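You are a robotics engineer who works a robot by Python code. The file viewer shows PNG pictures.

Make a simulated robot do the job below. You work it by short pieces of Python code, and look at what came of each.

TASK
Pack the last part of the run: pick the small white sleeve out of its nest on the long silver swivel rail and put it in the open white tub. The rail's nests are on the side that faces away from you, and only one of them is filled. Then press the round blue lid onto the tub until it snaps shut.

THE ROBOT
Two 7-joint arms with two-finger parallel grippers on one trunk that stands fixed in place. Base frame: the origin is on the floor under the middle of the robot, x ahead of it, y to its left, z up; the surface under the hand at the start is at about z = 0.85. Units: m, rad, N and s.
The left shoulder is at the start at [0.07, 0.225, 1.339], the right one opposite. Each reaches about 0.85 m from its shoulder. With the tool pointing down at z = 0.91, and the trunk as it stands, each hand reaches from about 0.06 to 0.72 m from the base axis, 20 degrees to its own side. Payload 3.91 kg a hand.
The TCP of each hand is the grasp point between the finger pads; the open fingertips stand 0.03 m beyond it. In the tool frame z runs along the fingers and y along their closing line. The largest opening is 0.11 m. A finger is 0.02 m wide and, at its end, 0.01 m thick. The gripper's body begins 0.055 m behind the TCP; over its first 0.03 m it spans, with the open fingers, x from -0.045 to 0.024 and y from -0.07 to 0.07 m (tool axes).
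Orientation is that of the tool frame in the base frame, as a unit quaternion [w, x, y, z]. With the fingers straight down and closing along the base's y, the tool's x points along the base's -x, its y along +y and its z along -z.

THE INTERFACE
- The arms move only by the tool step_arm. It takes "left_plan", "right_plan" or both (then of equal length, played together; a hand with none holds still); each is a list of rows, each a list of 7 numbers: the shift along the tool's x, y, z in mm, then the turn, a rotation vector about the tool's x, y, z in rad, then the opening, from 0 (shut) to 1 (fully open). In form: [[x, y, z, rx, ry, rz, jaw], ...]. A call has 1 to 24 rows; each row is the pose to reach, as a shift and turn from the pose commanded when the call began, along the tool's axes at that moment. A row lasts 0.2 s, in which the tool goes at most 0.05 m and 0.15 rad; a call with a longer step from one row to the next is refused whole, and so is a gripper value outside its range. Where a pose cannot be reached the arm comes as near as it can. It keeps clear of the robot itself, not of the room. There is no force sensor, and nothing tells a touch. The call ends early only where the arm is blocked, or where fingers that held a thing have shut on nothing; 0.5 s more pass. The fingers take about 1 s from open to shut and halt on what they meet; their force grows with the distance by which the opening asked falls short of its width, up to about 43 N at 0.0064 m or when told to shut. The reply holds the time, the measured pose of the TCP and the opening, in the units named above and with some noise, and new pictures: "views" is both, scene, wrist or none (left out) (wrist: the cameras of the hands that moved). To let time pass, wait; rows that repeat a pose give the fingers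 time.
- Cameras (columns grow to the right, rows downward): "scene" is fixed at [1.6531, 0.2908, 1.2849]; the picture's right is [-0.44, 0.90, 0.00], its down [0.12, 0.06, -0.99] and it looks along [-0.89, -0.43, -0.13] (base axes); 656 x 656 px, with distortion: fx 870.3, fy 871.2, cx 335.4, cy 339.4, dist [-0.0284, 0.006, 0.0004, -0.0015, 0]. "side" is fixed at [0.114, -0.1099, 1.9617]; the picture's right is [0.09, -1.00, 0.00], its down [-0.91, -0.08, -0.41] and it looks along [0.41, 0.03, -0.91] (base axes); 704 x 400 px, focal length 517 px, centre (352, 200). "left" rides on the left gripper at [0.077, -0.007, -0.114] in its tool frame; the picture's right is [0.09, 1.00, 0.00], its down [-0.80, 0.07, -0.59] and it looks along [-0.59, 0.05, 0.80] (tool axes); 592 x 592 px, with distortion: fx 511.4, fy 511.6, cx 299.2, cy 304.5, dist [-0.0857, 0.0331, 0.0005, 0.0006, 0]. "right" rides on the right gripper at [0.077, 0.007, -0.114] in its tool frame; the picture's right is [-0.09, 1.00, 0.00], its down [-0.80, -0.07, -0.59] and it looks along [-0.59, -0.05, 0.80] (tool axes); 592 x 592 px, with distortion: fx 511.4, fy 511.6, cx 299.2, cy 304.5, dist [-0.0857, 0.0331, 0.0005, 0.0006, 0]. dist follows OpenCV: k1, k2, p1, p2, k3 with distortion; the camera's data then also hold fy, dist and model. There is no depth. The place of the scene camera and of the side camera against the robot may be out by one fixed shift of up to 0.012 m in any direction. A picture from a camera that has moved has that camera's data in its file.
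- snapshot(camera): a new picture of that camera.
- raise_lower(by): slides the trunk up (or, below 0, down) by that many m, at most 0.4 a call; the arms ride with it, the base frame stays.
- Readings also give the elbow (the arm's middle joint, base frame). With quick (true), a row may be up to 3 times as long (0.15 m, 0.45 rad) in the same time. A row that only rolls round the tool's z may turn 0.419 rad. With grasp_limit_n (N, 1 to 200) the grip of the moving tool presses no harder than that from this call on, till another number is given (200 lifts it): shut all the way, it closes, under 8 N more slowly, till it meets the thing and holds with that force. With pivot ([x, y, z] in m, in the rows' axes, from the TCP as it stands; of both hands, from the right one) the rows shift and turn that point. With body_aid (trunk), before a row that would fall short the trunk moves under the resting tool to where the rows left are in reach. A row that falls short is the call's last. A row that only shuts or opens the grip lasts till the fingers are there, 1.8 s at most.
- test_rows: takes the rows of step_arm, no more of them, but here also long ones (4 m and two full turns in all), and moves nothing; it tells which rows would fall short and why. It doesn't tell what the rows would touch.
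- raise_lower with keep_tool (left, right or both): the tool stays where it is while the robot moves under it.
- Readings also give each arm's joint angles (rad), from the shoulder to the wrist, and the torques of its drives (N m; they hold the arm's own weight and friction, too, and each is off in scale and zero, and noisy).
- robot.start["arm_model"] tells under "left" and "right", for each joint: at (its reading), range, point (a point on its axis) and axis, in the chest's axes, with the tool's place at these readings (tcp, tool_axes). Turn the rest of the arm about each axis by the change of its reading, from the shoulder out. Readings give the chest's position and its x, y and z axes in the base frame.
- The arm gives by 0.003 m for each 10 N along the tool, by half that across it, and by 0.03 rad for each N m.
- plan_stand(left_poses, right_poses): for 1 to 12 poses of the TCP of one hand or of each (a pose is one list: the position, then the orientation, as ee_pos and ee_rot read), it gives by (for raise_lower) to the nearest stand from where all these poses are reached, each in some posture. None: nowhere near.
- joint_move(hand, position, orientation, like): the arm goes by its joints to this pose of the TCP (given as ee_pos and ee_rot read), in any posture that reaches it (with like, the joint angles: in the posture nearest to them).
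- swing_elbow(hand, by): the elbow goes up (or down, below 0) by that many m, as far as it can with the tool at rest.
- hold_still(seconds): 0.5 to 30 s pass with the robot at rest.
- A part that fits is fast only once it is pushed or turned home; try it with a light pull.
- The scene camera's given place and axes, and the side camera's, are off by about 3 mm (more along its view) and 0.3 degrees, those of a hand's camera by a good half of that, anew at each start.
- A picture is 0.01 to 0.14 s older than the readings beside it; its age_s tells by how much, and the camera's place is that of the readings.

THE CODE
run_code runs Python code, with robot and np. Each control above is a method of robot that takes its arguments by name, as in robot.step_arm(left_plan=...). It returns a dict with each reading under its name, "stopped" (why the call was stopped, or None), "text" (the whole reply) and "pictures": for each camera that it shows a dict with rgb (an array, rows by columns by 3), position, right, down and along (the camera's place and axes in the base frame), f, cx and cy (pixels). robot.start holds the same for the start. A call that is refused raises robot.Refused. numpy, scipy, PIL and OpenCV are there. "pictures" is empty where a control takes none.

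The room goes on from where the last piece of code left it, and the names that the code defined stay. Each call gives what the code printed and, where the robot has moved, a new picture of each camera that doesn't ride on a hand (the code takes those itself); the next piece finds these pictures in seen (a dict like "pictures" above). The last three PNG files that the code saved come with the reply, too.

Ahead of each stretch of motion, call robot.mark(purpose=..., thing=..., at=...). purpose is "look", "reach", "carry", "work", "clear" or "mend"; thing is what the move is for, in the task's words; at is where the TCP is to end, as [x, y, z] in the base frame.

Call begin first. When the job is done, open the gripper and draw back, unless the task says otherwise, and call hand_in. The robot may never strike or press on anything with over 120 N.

Request:
begin()

```text
The code runs in /workdir/runs/start0.
time: 0.0
left_ee_pos: [0.4421, 0.3188, 1.2478]
left_ee_rot: [-0.001, 0.0, 1.0, 0.0]
left_gripper_width: 0.11
left_joint angles: [-0.307, 2.423, 0.415, 1.902, -1.218, 0.733, 2.356]
left_joint torques: [10.33, 4.81, 5.23, -4.6, -0.03, 0.01, -0.12]
left_elbow: [0.1574, 0.4175, 1.5523]
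right_ee_pos: [0.2729, -0.4093, 1.2869]
right_ee_rot: [0.0, 0.0, 1.0, 0.0]
right_gripper_width: 0.1101
right_joint angles: [0.548, 2.393, -0.201, 2.232, -1.463, 0.826, 1.958]
right_joint torques: [2.22, 7.73, 5.42, -6.49, -0.08, -0.04, 0.19]
right_elbow: [-0.0259, -0.4317, 1.5335]
trunk travel left (down, up): [-0.834, 0.106]
chest position: [0.0026, -0.0008, 1.3385]
chest axes: [[1.0, 0.0, -0.0024], [0.0, 1.0, 0.0003], [0.0024, -0.0003, 1.0]]
at 0 s; pictures: scene, side
```

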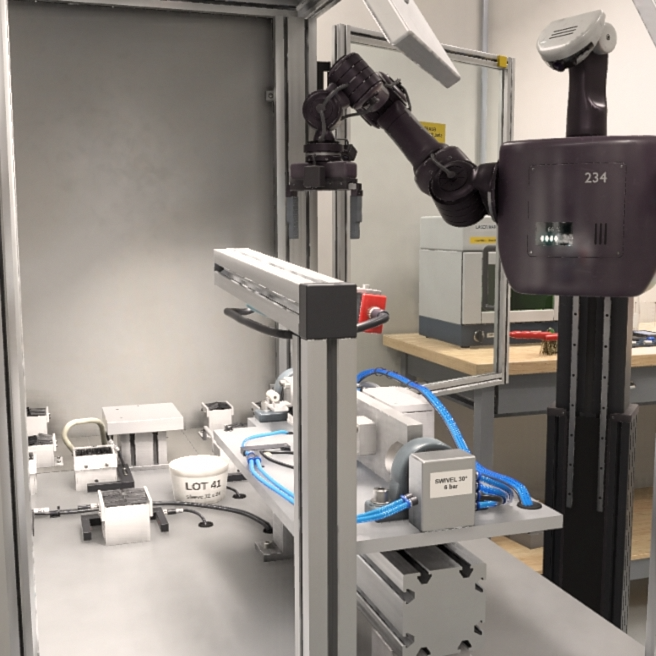

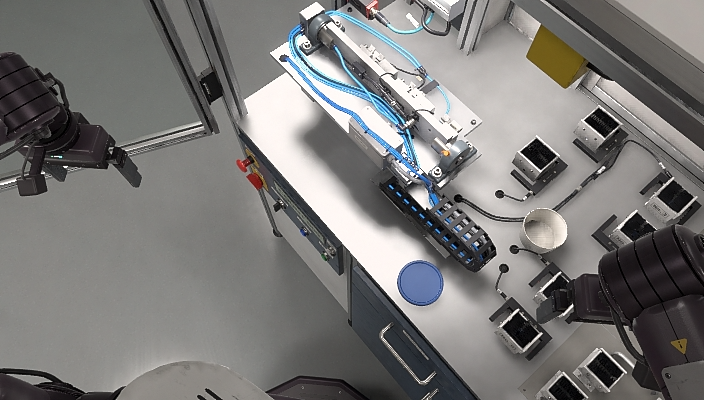

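```python
from PIL import Image
import cv2, os
print(robot.start.keys())
print(robot.start['arm_model'])
P={}
for c in ['scene','side','left','right']:
    r=robot.snapshot(camera=c)
    p=r['pictures'][c]; P[c]=p
    print(c,{k:v for k,v in p.items() if k!='rgb'})
def save(p,name,s=2,box=None):
    im=Image.fromarray(np.asarray(p['rgb']).astype(np.uint8))
    if box: im=im.crop(box)
    im=im.resize((int(im.width*s),int(im.height*s)),Image.LANCZOS); im.save(name)
save(P['side'],'side.png',2);save(P['left'],'left.png',1.5);save(P['right'],'right.png',1.5)
print(os.getcwd())
```

```text
dict_keys(['stopped', 'text', 'time', 'left_ee_pos', 'left_ee_rot', 'left_gripper_width', 'left_joint angles', 'left_joint torques', 'left_elbow', 'right_ee_pos', 'right_ee_rot', 'right_gripper_width', 'right_joint angles', 'right_joint torques', 'right_elbow', 'trunk travel left (down, up)', 'chest position', 'chest axes', 'pictures', 'arm_model'])
{'left': {'at': [-0.30735, 2.42182, 0.41539, 1.90154, -1.21911, 0.73374, 2.35689], 'range': [[-1.15192, 2.96706], [-0.40143, 2.56563], [-2.56563, 2.56563], [0.03491, 2.51327], [-1.46608, 1.46608], [-2.00713, 2.00713], [-3.00197, 3.00197]], 'point': [[0.0668, 0.1554, 0.0003], [0.0668, 0.2254, 0.0003], [0.0871, 0.2848, 0.0648], [0.1536, 0.4172, 0.215], [0.3999, 0.2848, 0.1564], [0.4357, 0.3203, 0.1008], [0.4359, 0.3203, 0.0458]], 'axis': [[0.0, -1.0, 0.0003], [0.9539, -0.0001, -0.3003], [-0.2258, -0.6594, -0.7171], [0.2039, 0.6878, -0.6967], [-0.523, -0.5251, -0.6714], [-0.7067, 0.7075, -0.0028], [-0.0036, 0.0004, 1.0]], 'slides': [False, False, False, False, False, False, False], 'tcp': [0.4364, 0.3202, -0.0892], 'tool_axes': [[-1.0, -0.0002, -0.0036], [-0.0002, 1.0, -0.0004], [0.0036, -0.0004, -1.0]]}, 'right': {'at': [0.54838, 2.39267, -0.20159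, 2.23245, -1.46206, 0.82537, 1.95774], 'range': [[-1.15192, 2.96706], [-0.40143, 2.56563], [-2.56563, 2.56563], [0.03491, 2.51327], [-1.46608, 1.46608], [-2.00713, 2.00713], [-3.00197, 3.00197]], 'point': [[0.0668, -0.1546, 0.0004], [0.0668, -0.2246, 0.0004], [0.0323, -0.2859, 0.0566], [-0.0301, -0.4317, 0.1956], [0.2459, -0.358, 0.1903], [0.267, -0.4091, 0.1395], [0.2671, -0.4091, 0.0845]], 'axis': [[0.0, -1.0, 0.0003], [-0.8521, -0.0002, -0.5234], [-0.3833, -0.6807, 0.6243], [-0.1785, 0.7178, 0.673], [0.2543, -0.6271, 0.7363], [0.9255, 0.3787, 0.0028], [0.0034, -0.0009, -1.0]], 'slides': [False, False, False, False, False, False, False], 'tcp': [0.2676, -0.4093, -0.0505], 'tool_axes': [[-1.0, -0.0015, -0.0034], [-0.0015, 1.0, -0.0009], [0.0034, -0.0009, -1.0]]}}
scene {'position': array([1.6531, 0.2908, 1.2849]), 'right': array([-0.4356,  0.9001,  0.    ]), 'down': array([ 0.1162,  0.0562, -0.9916]), 'along': array([-0.8926, -0.432 , -0.1291]), 'f': 870.3, 'cx': 335.4, 'cy': 339.4, 'fy': 871.2, 'dist': array([-0.0284,  0.006 ,  0.0004, -0.0015,  0.    ]), 'model': 'radial', 'age_s': 0.04}
side {'position': array([ 0.114 , -0.1099,  1.9617]), 'right': array([ 0.0857, -0.9963,  0.    ]), 'down': array([-0.9099, -0.0783, -0.4073]), 'along': array([ 0.4058,  0.0349, -0.9133]), 'f': 516.6, 'cx': 352.0, 'cy': 200.0, 'age_s': 0.051}
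left {'position': array([0.3652, 0.3122, 1.3609]), 'right': array([-8.730e-02,  9.962e-01,  6.000e-04]), 'down': array([0.8016, 0.0699, 0.5937]), 'along': array([ 0.5914,  0.0523, -0.8047]), 'f': 511.4, 'cx': 299.2, 'cy': 304.5, 'fy': 511.6, 'dist': array([-0.0857,  0.0331,  0.0005,  0.0006,  0.    ]), 'model': 'radial', 'age_s': 0.052}
right {'position': array([ 0.1968, -0.4041,  1.4011]), 'right': array([8.790e-02, 9.962e-01, 1.000e-04]), 'down': array([ 0.8017, -0.0708,  0.5935]), 'along': array([ 0.5912, -0.0522, -0.8049]), 'f': 511.4, 'cx': 299.2, 'cy': 304.5, 'fy': 511.6, 'dist': array([-0.0857,  0.0331,  0.0005,  0.0006,  0.    ]), 'model': 'radial', 'age_s': 0.023}
/workdir/runs/start0
at 0 s; pictures: side.png, left.png, right.png
```

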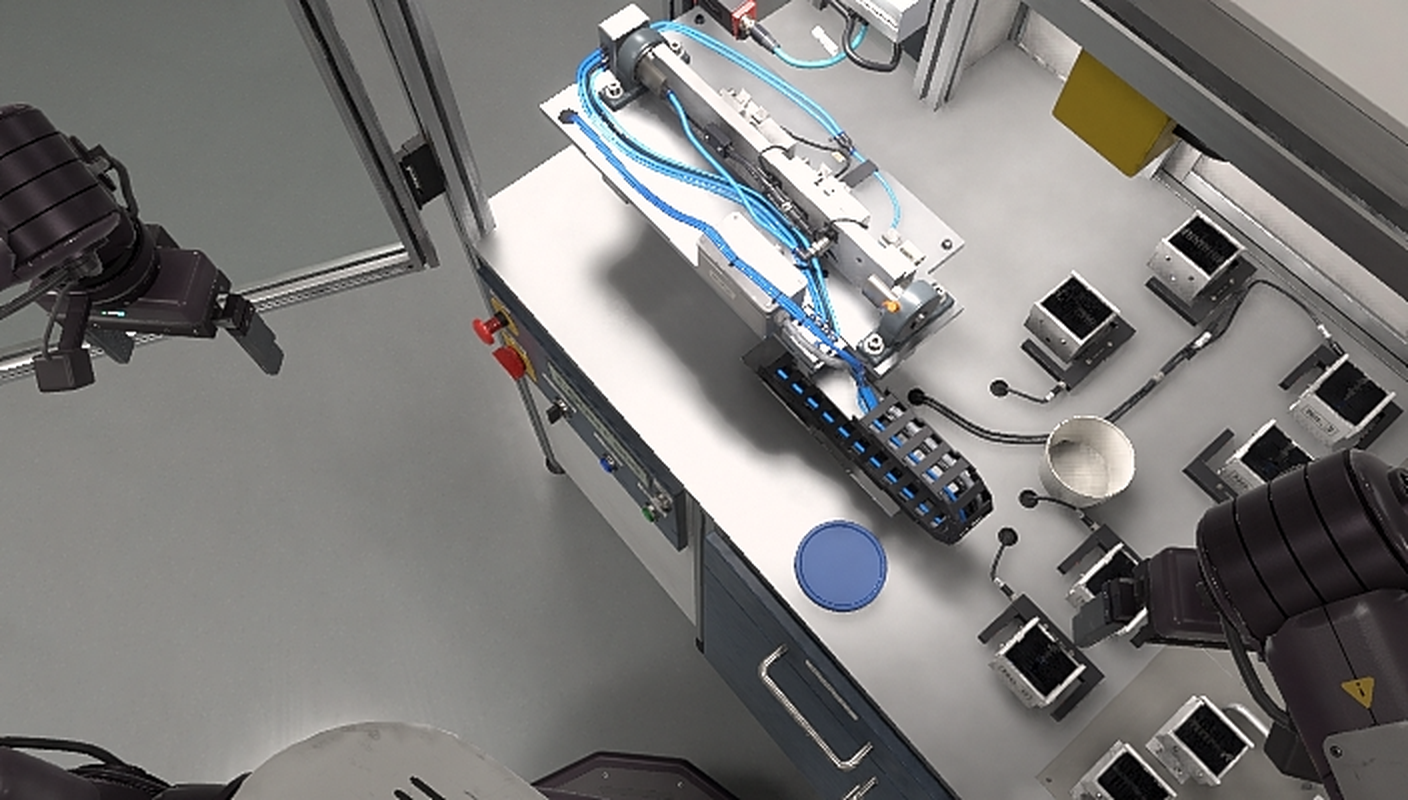

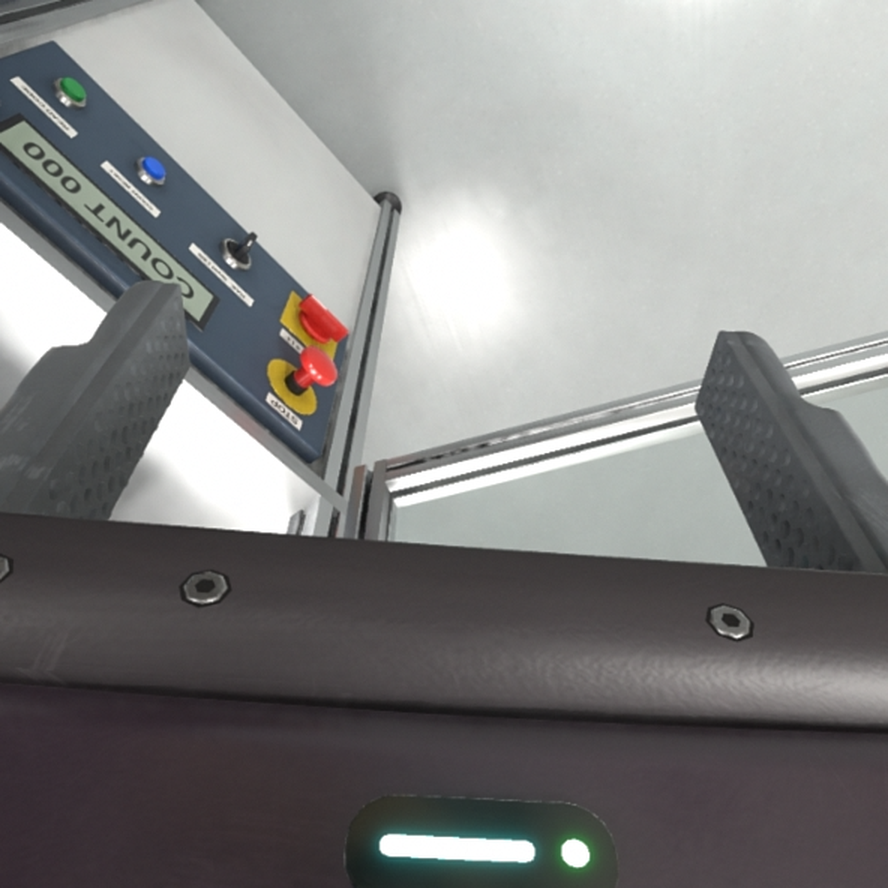

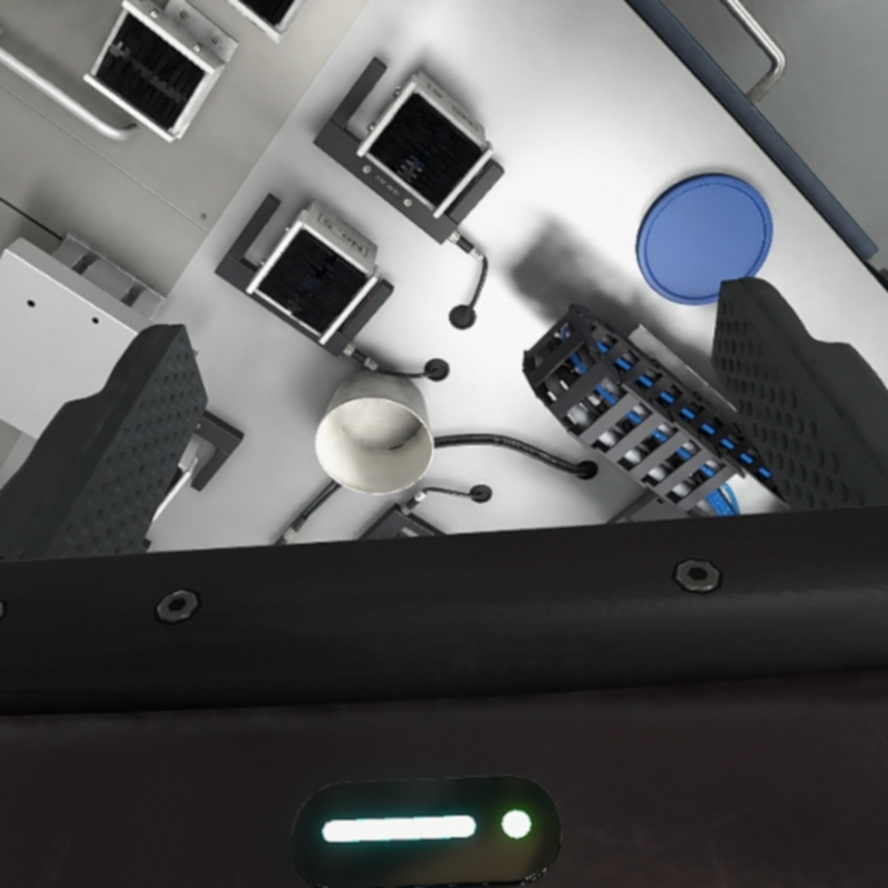

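```python
save(P['side'],'a.png',6,(270,0,500,200));save(P['scene'],'b.png',4,(170,340,540,570));save(P['scene'],'c.png',2)
```

```text
at 0 s; pictures: a.png, b.png, c.png
```

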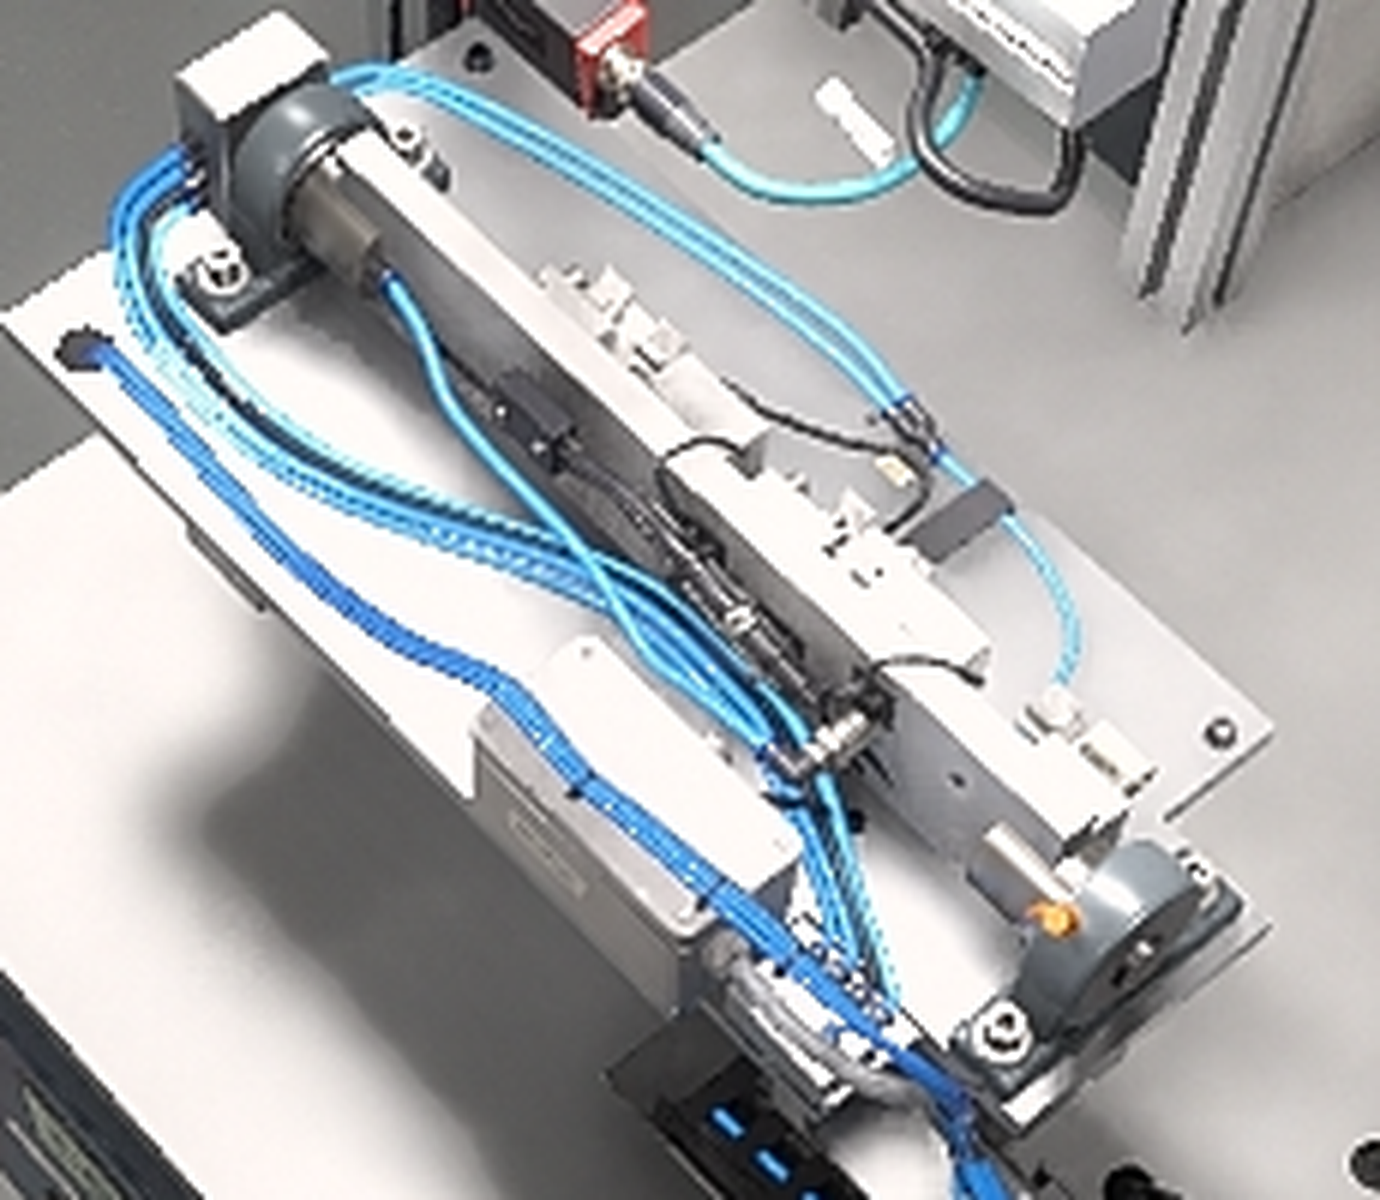

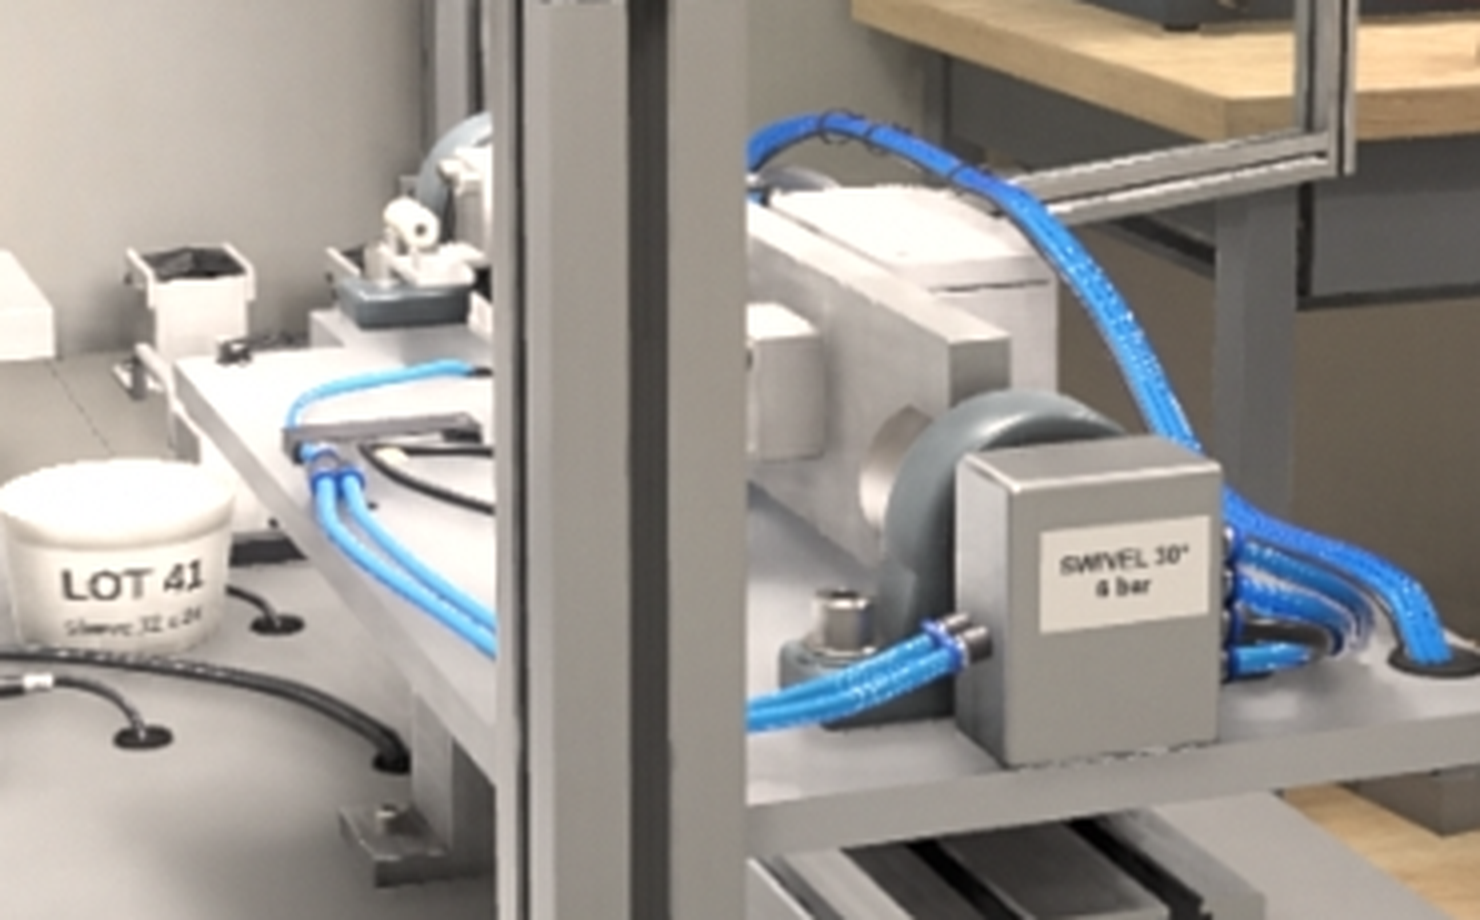

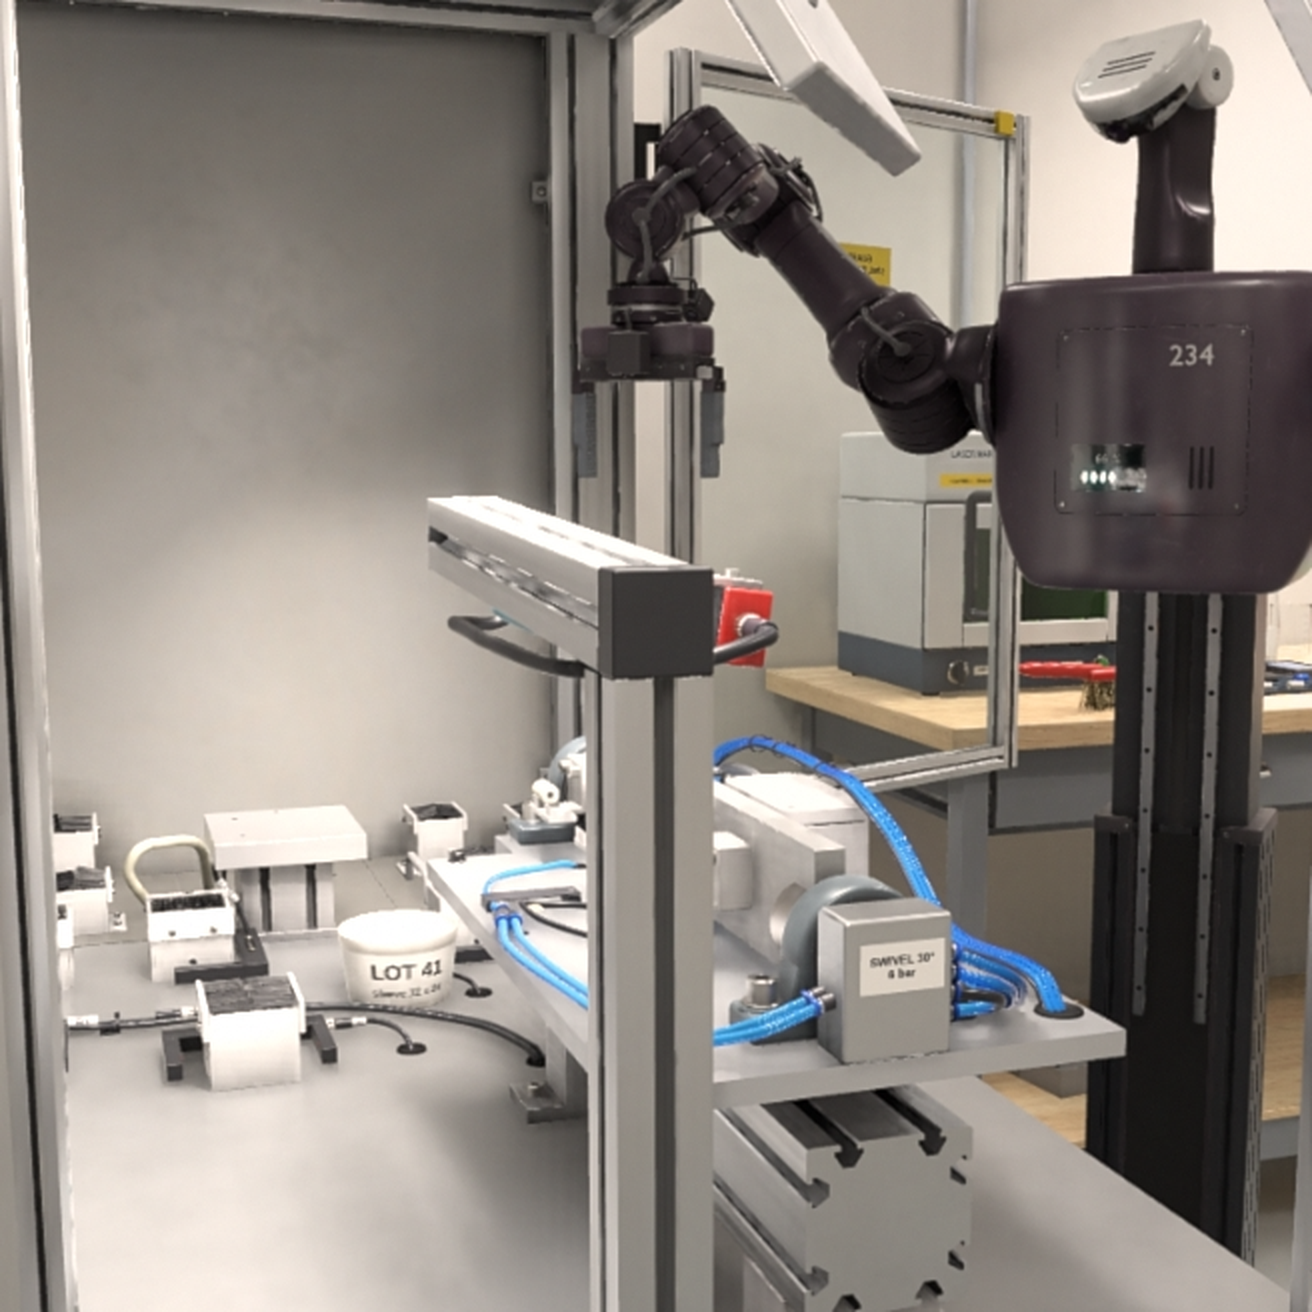

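```python
from scipy.spatial.transform import Rotation as Rot
def Kd(p):
    K=np.array([[p['f'],0,p['cx']],[0,p.get('fy',p['f']),p['cy']],[0,0,1.]])
    return K,np.array(p.get('dist',np.zeros(5)),float)
def CR(p):
    M=np.array([p['right'],p['down'],p['along']],float).T
    u,_,v=np.linalg.svd(M); return u@v
def ray(p,uv):
    K,d=Kd(p); n=cv2.undistortPoints(np.array([[uv]],float),K,d)[0,0]
    v=CR(p)@np.array([n[0],n[1],1]); return np.array(p['position']),v/np.linalg.norm(v)
def proj(p,X):
    X=np.atleast_2d(np.array(X,float)); K,d=Kd(p)
    Xc=(X-p['position'])@CR(p)
    return cv2.projectPoints(Xc,np.zeros(3),np.zeros(3),K,d)[0][:,0]
def onz(p,uv,z):
    o,v=ray(p,uv); return o+v*(z-o[2])/v[2]
def tri(*obs):
    A=np.zeros((3,3));b=np.zeros(3);R=[]
    for p,uv in obs:
        o,v=ray(p,uv);M=np.eye(3)-np.outer(v,v);A+=M;b+=M@o;R.append((o,M))
    X=np.linalg.solve(A,b); return X,[round(float(np.linalg.norm(M@(X-o))),4) for o,M in R]
def avg(c,n=8):
    ps=[robot.snapshot(camera=c)['pictures'][c] for _ in range(n)]
    p=dict(ps[-1]); p['rgb']=np.mean([np.asarray(q['rgb'],float) for q in ps],0)
    for k in ['position','right','down','along']: p[k]=np.mean([q[k] for q in ps],0)
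    return p
def zoom(p,name,box,s=10,gamma=1,grid=10,pts=None):
    from PIL import ImageDraw
    a=np.clip(np.asarray(p['rgb'],float)/255,0,1)**gamma*255
    im=Image.fromarray(a.astype(np.uint8)).crop(box); im=im.resize((int(im.width*s),int(im.height*s)),Image.BICUBIC)
    d=ImageDraw.Draw(im)
    if grid:
        for x in range(-(-box[0]//grid)*grid,box[2],grid):
            X=(x-box[0]+.5)*s; d.line([X,0,X,10],fill='red'); d.text((X+2,10),str(x),fill='red')
        for y in range(-(-box[1]//grid)*grid,box[3],grid):
            Y=(y-box[1]+.5)*s; d.line([0,Y,10,Y],fill='red'); d.text((12,Y-5),str(y),fill='red')
    if pts is not None:
        for u,v in pts:
            X=(u-box[0]+.5)*s;Y=(v-box[1]+.5)*s; d.ellipse([X-1.5,Y-1.5,X+1.5,Y+1.5],fill='red')
    im.save(name)
np.set_printoptions(precision=4,suppress=True)
A={c:avg(c) for c in ['scene','side','right']}
zoom(A['side'],'a.png',(425,100,485,160),16,3)
zoom(A['scene'],'b.png',(245,365,305,425),16,3)
zoom(A['side'],'c.png',(350,30,440,120),11,3)
print(robot.snapshot(camera='side')['text'])
```

```text
taken
at 0 s; pictures: a.png, b.png, c.png
```

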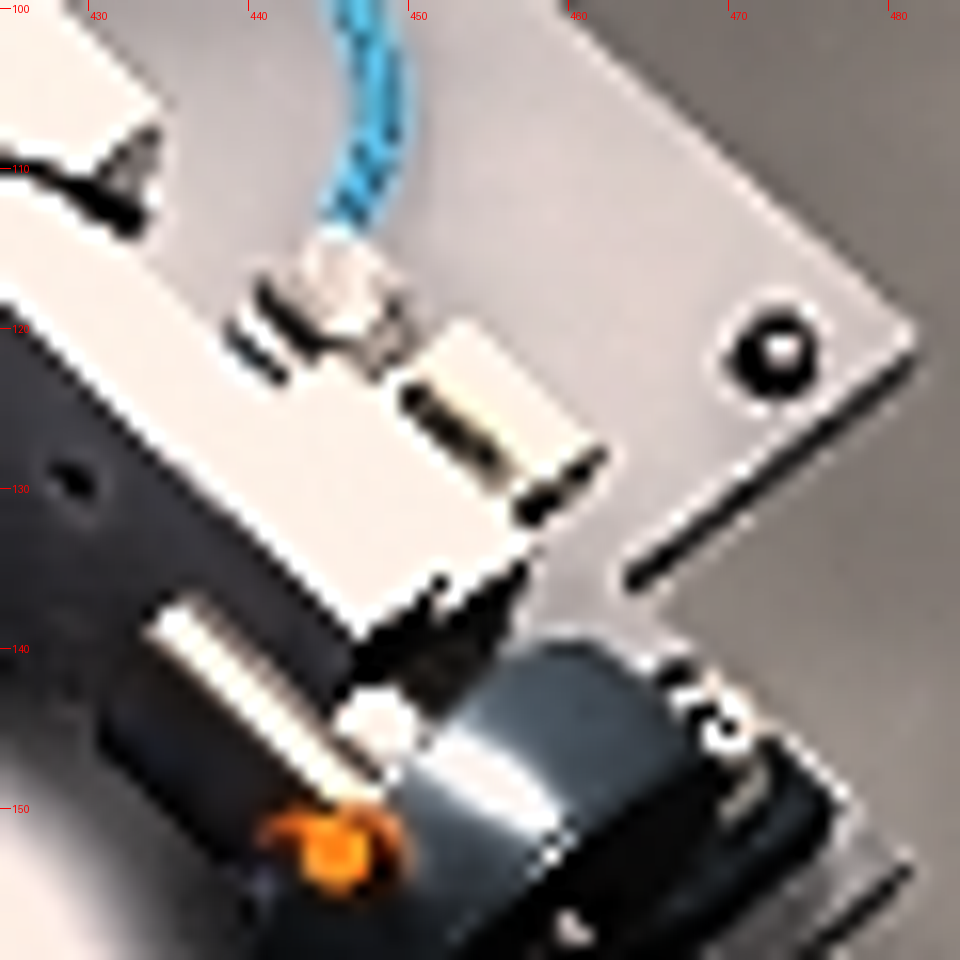

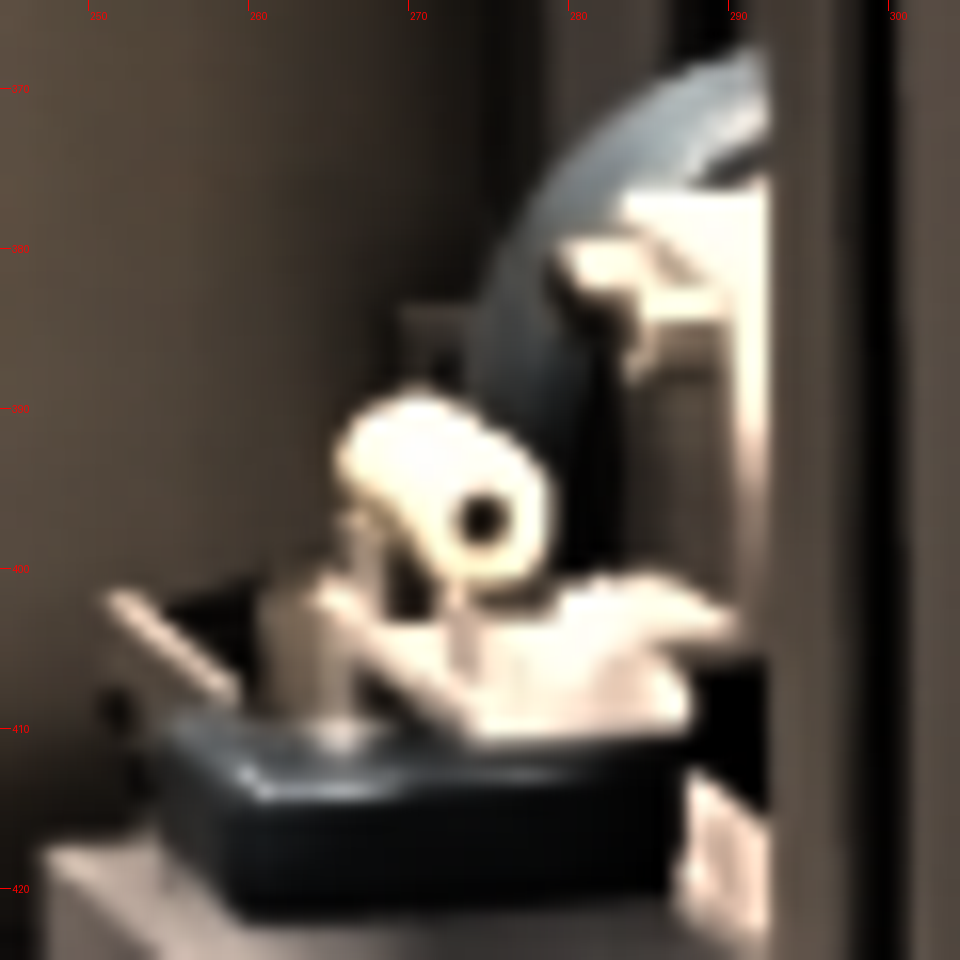

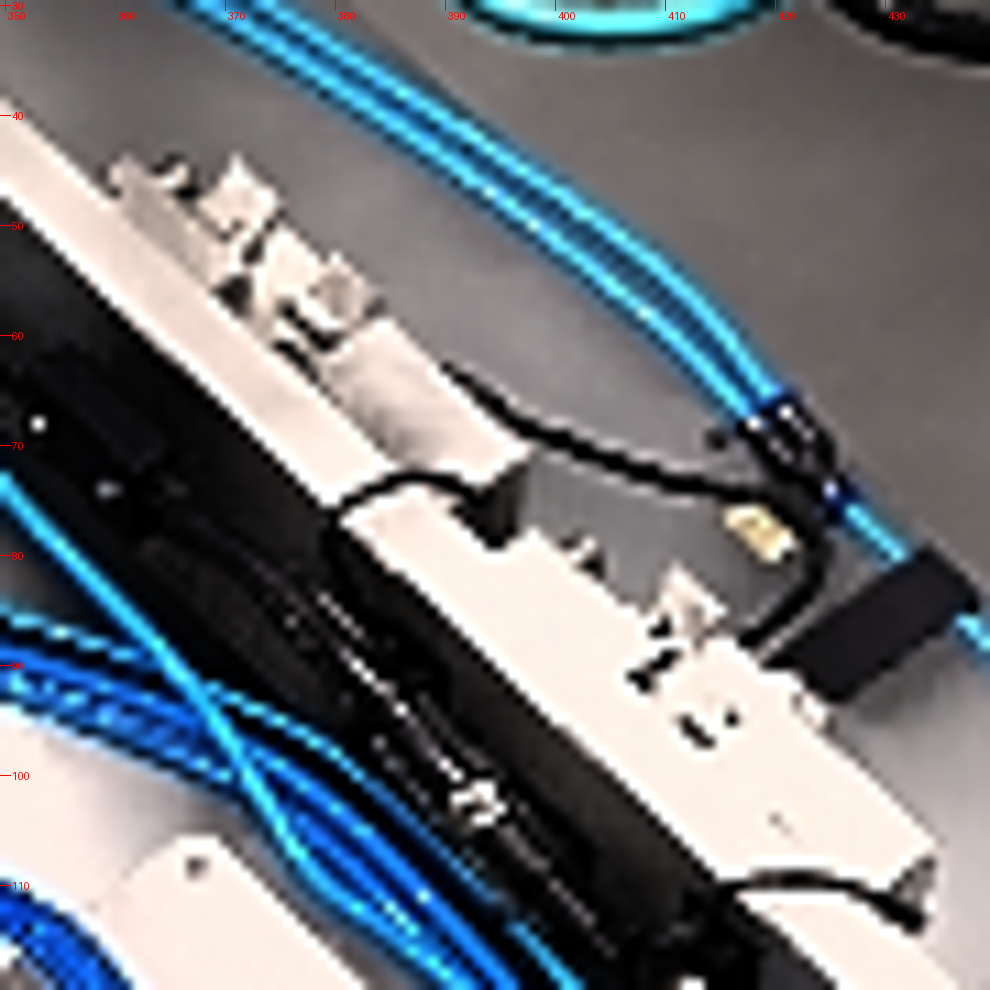

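```python
sc,sd,rt=A['scene'],A['side'],A['right']
print('sleeve',tri((sc,(272.2,395.3)),(sd,(455.5,126))))
print('sleeve near end',tri((sc,(274.6,396.9)),(sd,(451.3,122.3))))
print('sleeve far end',tri((sc,(270,393.7)),(sd,(459.7,130))))
print('plate corner',tri((sc,(213,429.5)),(sd,(481.5,120.5))))
print('plate corner near-left',tri((sc,(563,514)),(sd,(270,52.5))))
print('box top corner',tri((sc,(475,455.5)),(sd,(299.5,12.5))))
print('rail top corner',tri((sc,(421.5,424)),(sd,(326,24.5))))
print('rail top far',tri((sc,(283,377)),(sd,(452,135))))
print('tub rim', tri((sc,(198.5,464)),(sd,(544.5,229.5)),(rt,(249.3,296.5))))
print('lid',tri((sd,(420,282.5)),(rt,(470,159))))
print('grommet',tri((sd,(499,193.5)),(rt,(320,328.3)),(sc,(205.5,523.5))))
print('grommet',tri((sd,(514,249)),(rt,(290.5,246)),(sc,(239,495.5))))
print('grommet',tri((sd,(503.5,268)),(rt,(307.5,210.5))))
zoom(sd,'a.png',(385,190,585,320),7,1)
zoom(rt,'b.png',(190,90,540,350),4,1,20)
zoom(sc,'c.png',(160,440,250,520),11,2)
```

```text
sleeve (array([ 0.6907, -0.2683,  1.0683]), [0.0022, 0.0022])
sleeve near end (array([ 0.6989, -0.2599,  1.0683]), [0.0021, 0.0021])
sleeve far end (array([ 0.682 , -0.2767,  1.0682]), [0.0023, 0.0023])
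plate corner (array([ 0.736 , -0.3306,  1.0264]), [0.0025, 0.0025])
plate corner near-left (array([0.8791, 0.1444, 1.0262]), [0.0014, 0.0014])
box top corner (array([0.9429, 0.0793, 1.0888]), [0.0016, 0.0016])
rail top corner (array([0.9019, 0.0152, 1.1018]), [0.0014, 0.0014])
rail top far (array([ 0.6613, -0.2631,  1.0861]), [0.003, 0.003])
tub rim (array([ 0.5421, -0.4911,  0.912 ]), [0.003, 0.004, 0.0033])
lid (array([ 0.4192, -0.2324,  0.8516]), [0.0032, 0.0032])
grommet (array([ 0.644 , -0.4108,  0.858 ]), [0.0061, 0.0057, 0.0039])
grommet (array([ 0.5097, -0.4388,  0.8586]), [0.0054, 0.0044, 0.0046])
grommet (array([ 0.4736, -0.4195,  0.8373]), [0.0025, 0.0025])
at 0 s; pictures: a.png, b.png, c.png
```

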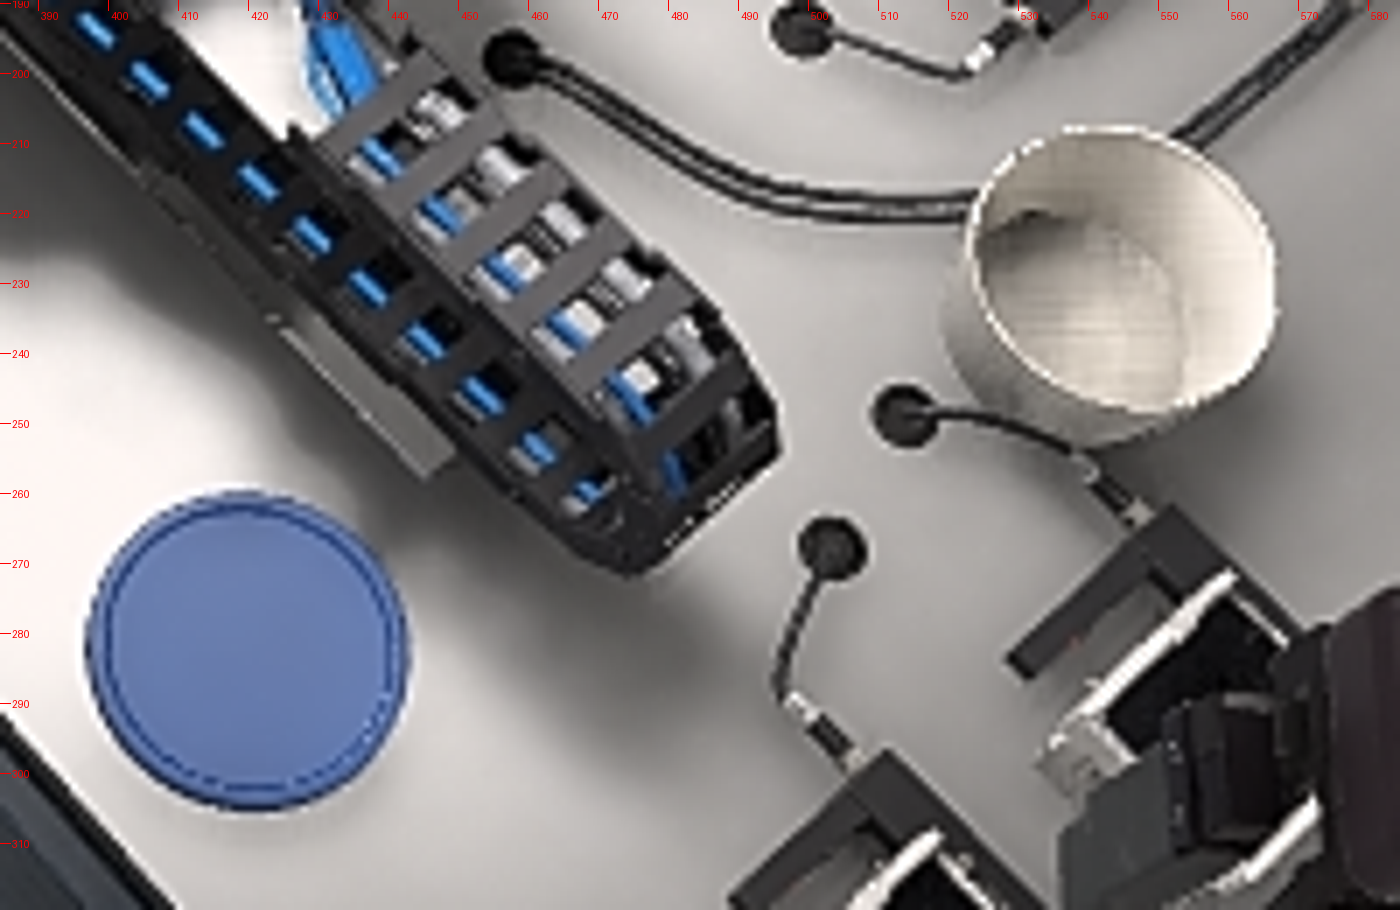

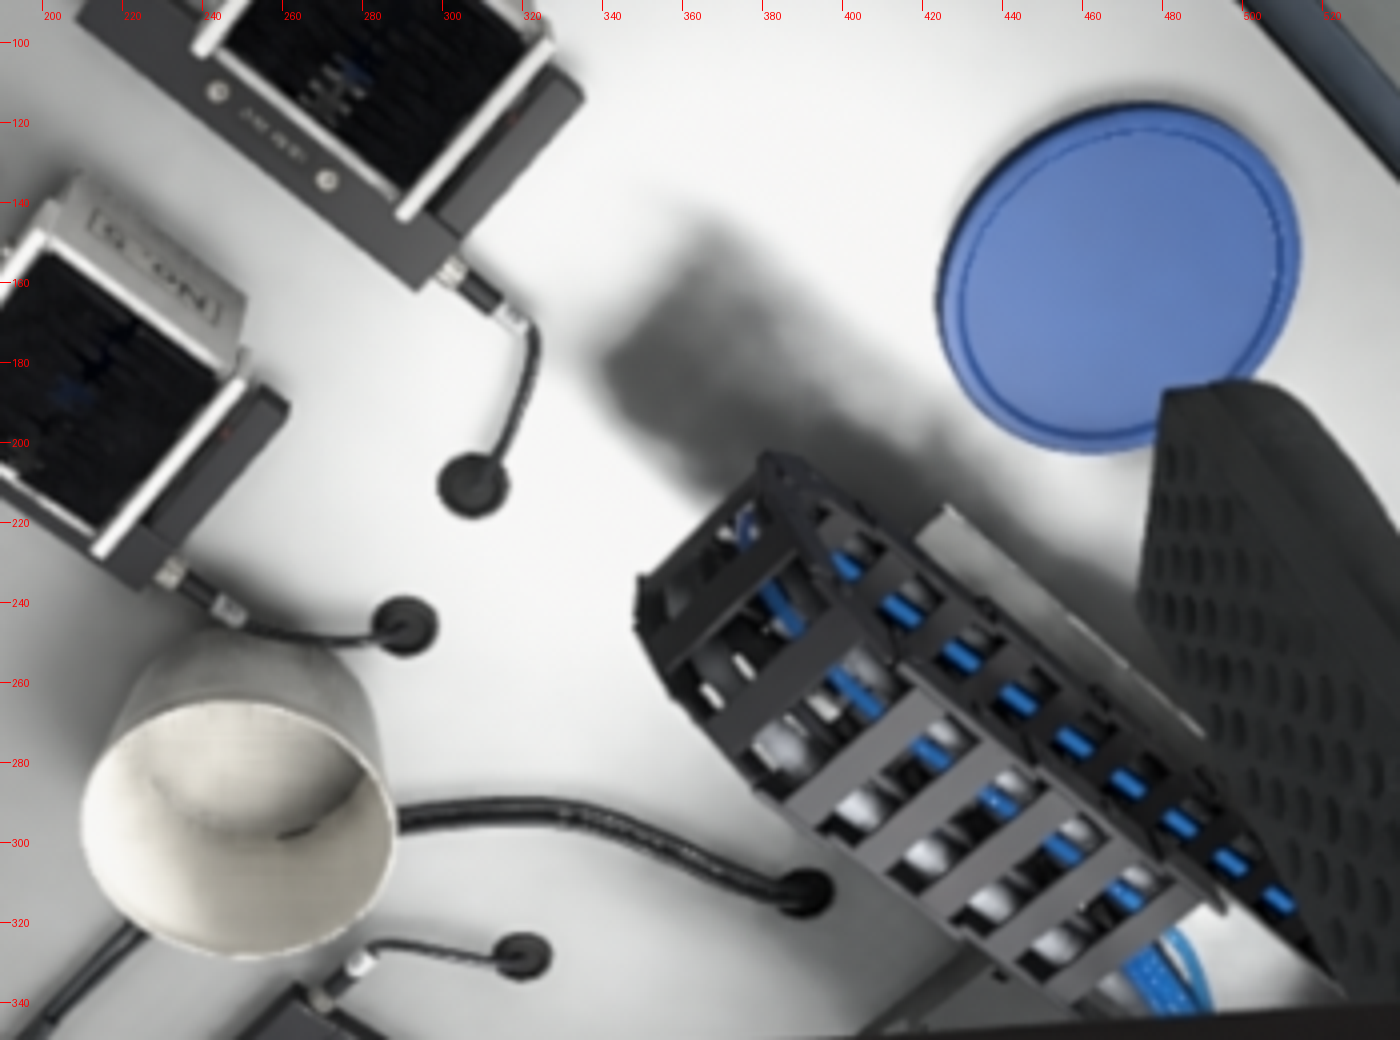

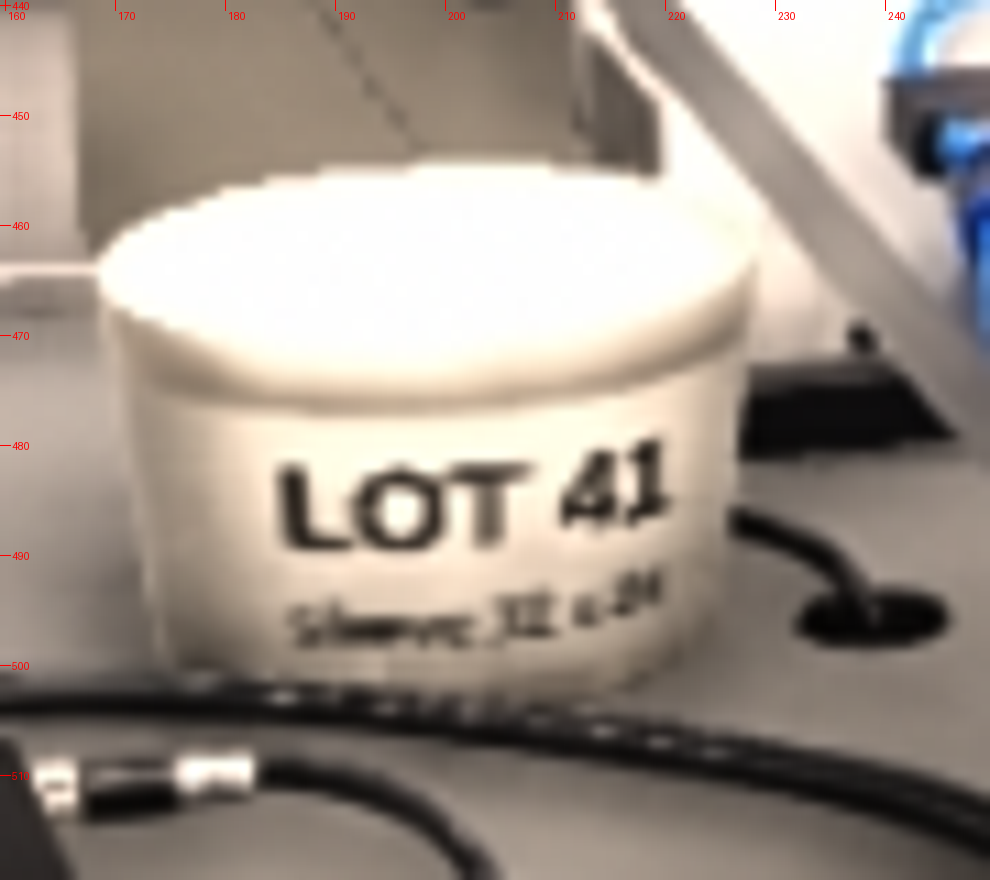

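```python
a=onz(sd,(350,47.5),1.10);b=onz(sd,(447,139.3),1.10)
u=(a-b);u/=np.linalg.norm(u);print(a,b,u,np.degrees(np.arctan2(u[1],u[0])))
n=np.array([u[1],-u[0],0]);Z=np.array([0,0,1.])
S0=np.array([0.6905,-0.2683,1.0683])
def rf(X): X=np.array(X)-S0; return np.array([X@u,X@n,X[2]])*1000
for nm,uv,z in [('rail near edge',(447,139.3),1.10),('rail far edge',(350,38.5),1.10),('rail far edge',(433,114.5),1.10),('rail end far',(452,135.5),1.10),('blk',(457.5,134),1.085),('bearing top',(455,148),1.10),('orange',(446,153),1.11),('stop',(445,117),1.08),('tablefront',(240,125),.85),('tablefront',(470,395),.85)]:
    X=onz(sd,uv,z);print(nm,X,rf(X),proj(sc,X))
def Rtool(yaw,tilt=0,roll=0):
    # yaw about base z from start orientation; tilt: fingers lean toward -tool x (forward); roll about tool x
    R0=np.diag([-1.,1,-1])
    return Rot.from_euler('z',yaw,degrees=True).as_matrix()@R0@Rot.from_euler('y',-tilt,degrees=True).as_matrix()@Rot.from_euler('x',roll,degrees=True).as_matrix()
def q_of(R):
    q=Rot.from_matrix(R).as_quat();return [q[3],q[0],q[1],q[2]]
def R_of(q): return Rot.from_quat([q[1],q[2],q[3],q[0]]).as_matrix()
yaw=np.degrees(np.arctan2(u[1],u[0]))
cmd={'p':np.array(robot.start['right_ee_pos']),'R':R_of(robot.start['right_ee_rot']),'j':1.0}
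def row(p,R,j):
    return [float(x) for x in list(cmd['R'].T@(np.array(p)-cmd['p'])*1000)+list(Rot.from_matrix(cmd['R'].T@R).as_rotvec())+[j]]
for yw,t in [(yaw,0),(yaw,10),(yaw,20),(yaw-90,0),(yaw-90,10),(yaw+90,0)]:
    R=Rtool(yw,t); g=S0-R[:,2]*0.025
    r=robot.test_rows(right_plan=[row(g+[0,0,.09],R,.4),row(g,R,.4)])
    print(yw,t,R[:,2],r['text'])
```

```text
[ 0.8464 -0.0427  1.1   ] [ 0.6402 -0.2484  1.1   ] [0.7079 0.7063 0.    ] 44.93267837860522
rail near edge [ 0.6402 -0.2484  1.1   ] [-21.5621 -49.5993  31.7   ] [[302.3217 365.9199]]
rail far edge [ 0.8704 -0.0406  1.1   ] [288.2134 -34.1421  31.7   ] [[378.2832 413.6244]]
rail far edge [ 0.6945 -0.2203  1.1   ] [ 36.7454 -31.1669  31.7   ] [[301.8198 373.6293]]
rail end far [ 0.6495 -0.258   1.1   ] [-21.6851 -36.2453  31.7   ] [[292.6745 366.431 ]]
blk [ 0.6632 -0.2713  1.085 ] [-21.423  -17.1258  16.7   ] [[278.9222 378.4205]]
bearing top [ 0.6222 -0.2639  1.1   ] [-45.1951 -51.3462  31.7   ] [[298.4811 363.235 ]]
orange [ 0.6041 -0.2453  1.11  ] [-44.917  -77.3515  41.7   ] [[316.7285 355.0592]]
stop [ 0.7041 -0.247   1.08  ] [24.6298 -5.4531 11.7   ] [[279.7421 388.7734]]
tablefront [0.7899 0.2315 0.85  ] [ 423.3368 -283.5831 -218.3   ] [[661.6352 671.5243]]
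tablefront [ 0.1993 -0.3414  0.85  ] [-399.3545 -295.1238 -218.3   ] [[369.7057 460.779 ]]
44.93267837860522 0 [ 0.  0. -1.] right hand would fall short: row 1, 2 (row 1: joint 2, 5 at its end (1 is at the shoulder); short by 0.124 m and 0.209 rad; another posture of the arm reaches the last pose; with body_aid the robot looks for a place from which the rows are in reach)
44.93267837860522 10 [ 0.1229  0.1226 -0.9848] right hand would fall short: row 1, 2 (row 1: joint 1, 2, 5 at its end (1 is at the shoulder); short by 0.064 m and 0.105 rad; another posture of the arm reaches the last pose; with body_aid the robot looks for a place from which the rows are in reach)
44.93267837860522 20 [ 0.2421  0.2416 -0.9397] right hand would fall short: row 1, 2 (row 1: joint 1, 2 at its end (1 is at the shoulder); short by 0.014 m and 0.017 rad; another posture of the arm reaches the last pose; with body_aid the robot looks for a place from which the rows are in reach)
-45.06732162139478 0 [ 0.  0. -1.] right hand would fall short: row 1, 2 (row 1: joint 2, 5 at its end (1 is at the shoulder); short by 0.124 m and 0.209 rad; another posture of the arm reaches the last pose; with body_aid the robot looks for a place from which the rows are in reach)
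-45.06732162139478 10 [ 0.1226 -0.1229 -0.9848] right hand would fall short: row 1, 2 (row 1: joint 2, 5 at its end (1 is at the shoulder); short by 0.097 m and 0.175 rad; another posture of the arm reaches the last pose; with body_aid the robot looks for a place from which the rows are in reach)
134.9326783786052 0 [ 0.  0. -1.] right hand would fall short: row 1, 2 (row 1: joint 2, 5 at its end (1 is at the shoulder); short by 0.124 m and 0.646 rad; another posture of the arm reaches the last pose; with body_aid the robot looks for a place from which the rows are in reach)
at 0 s; pictures: scene, side
```

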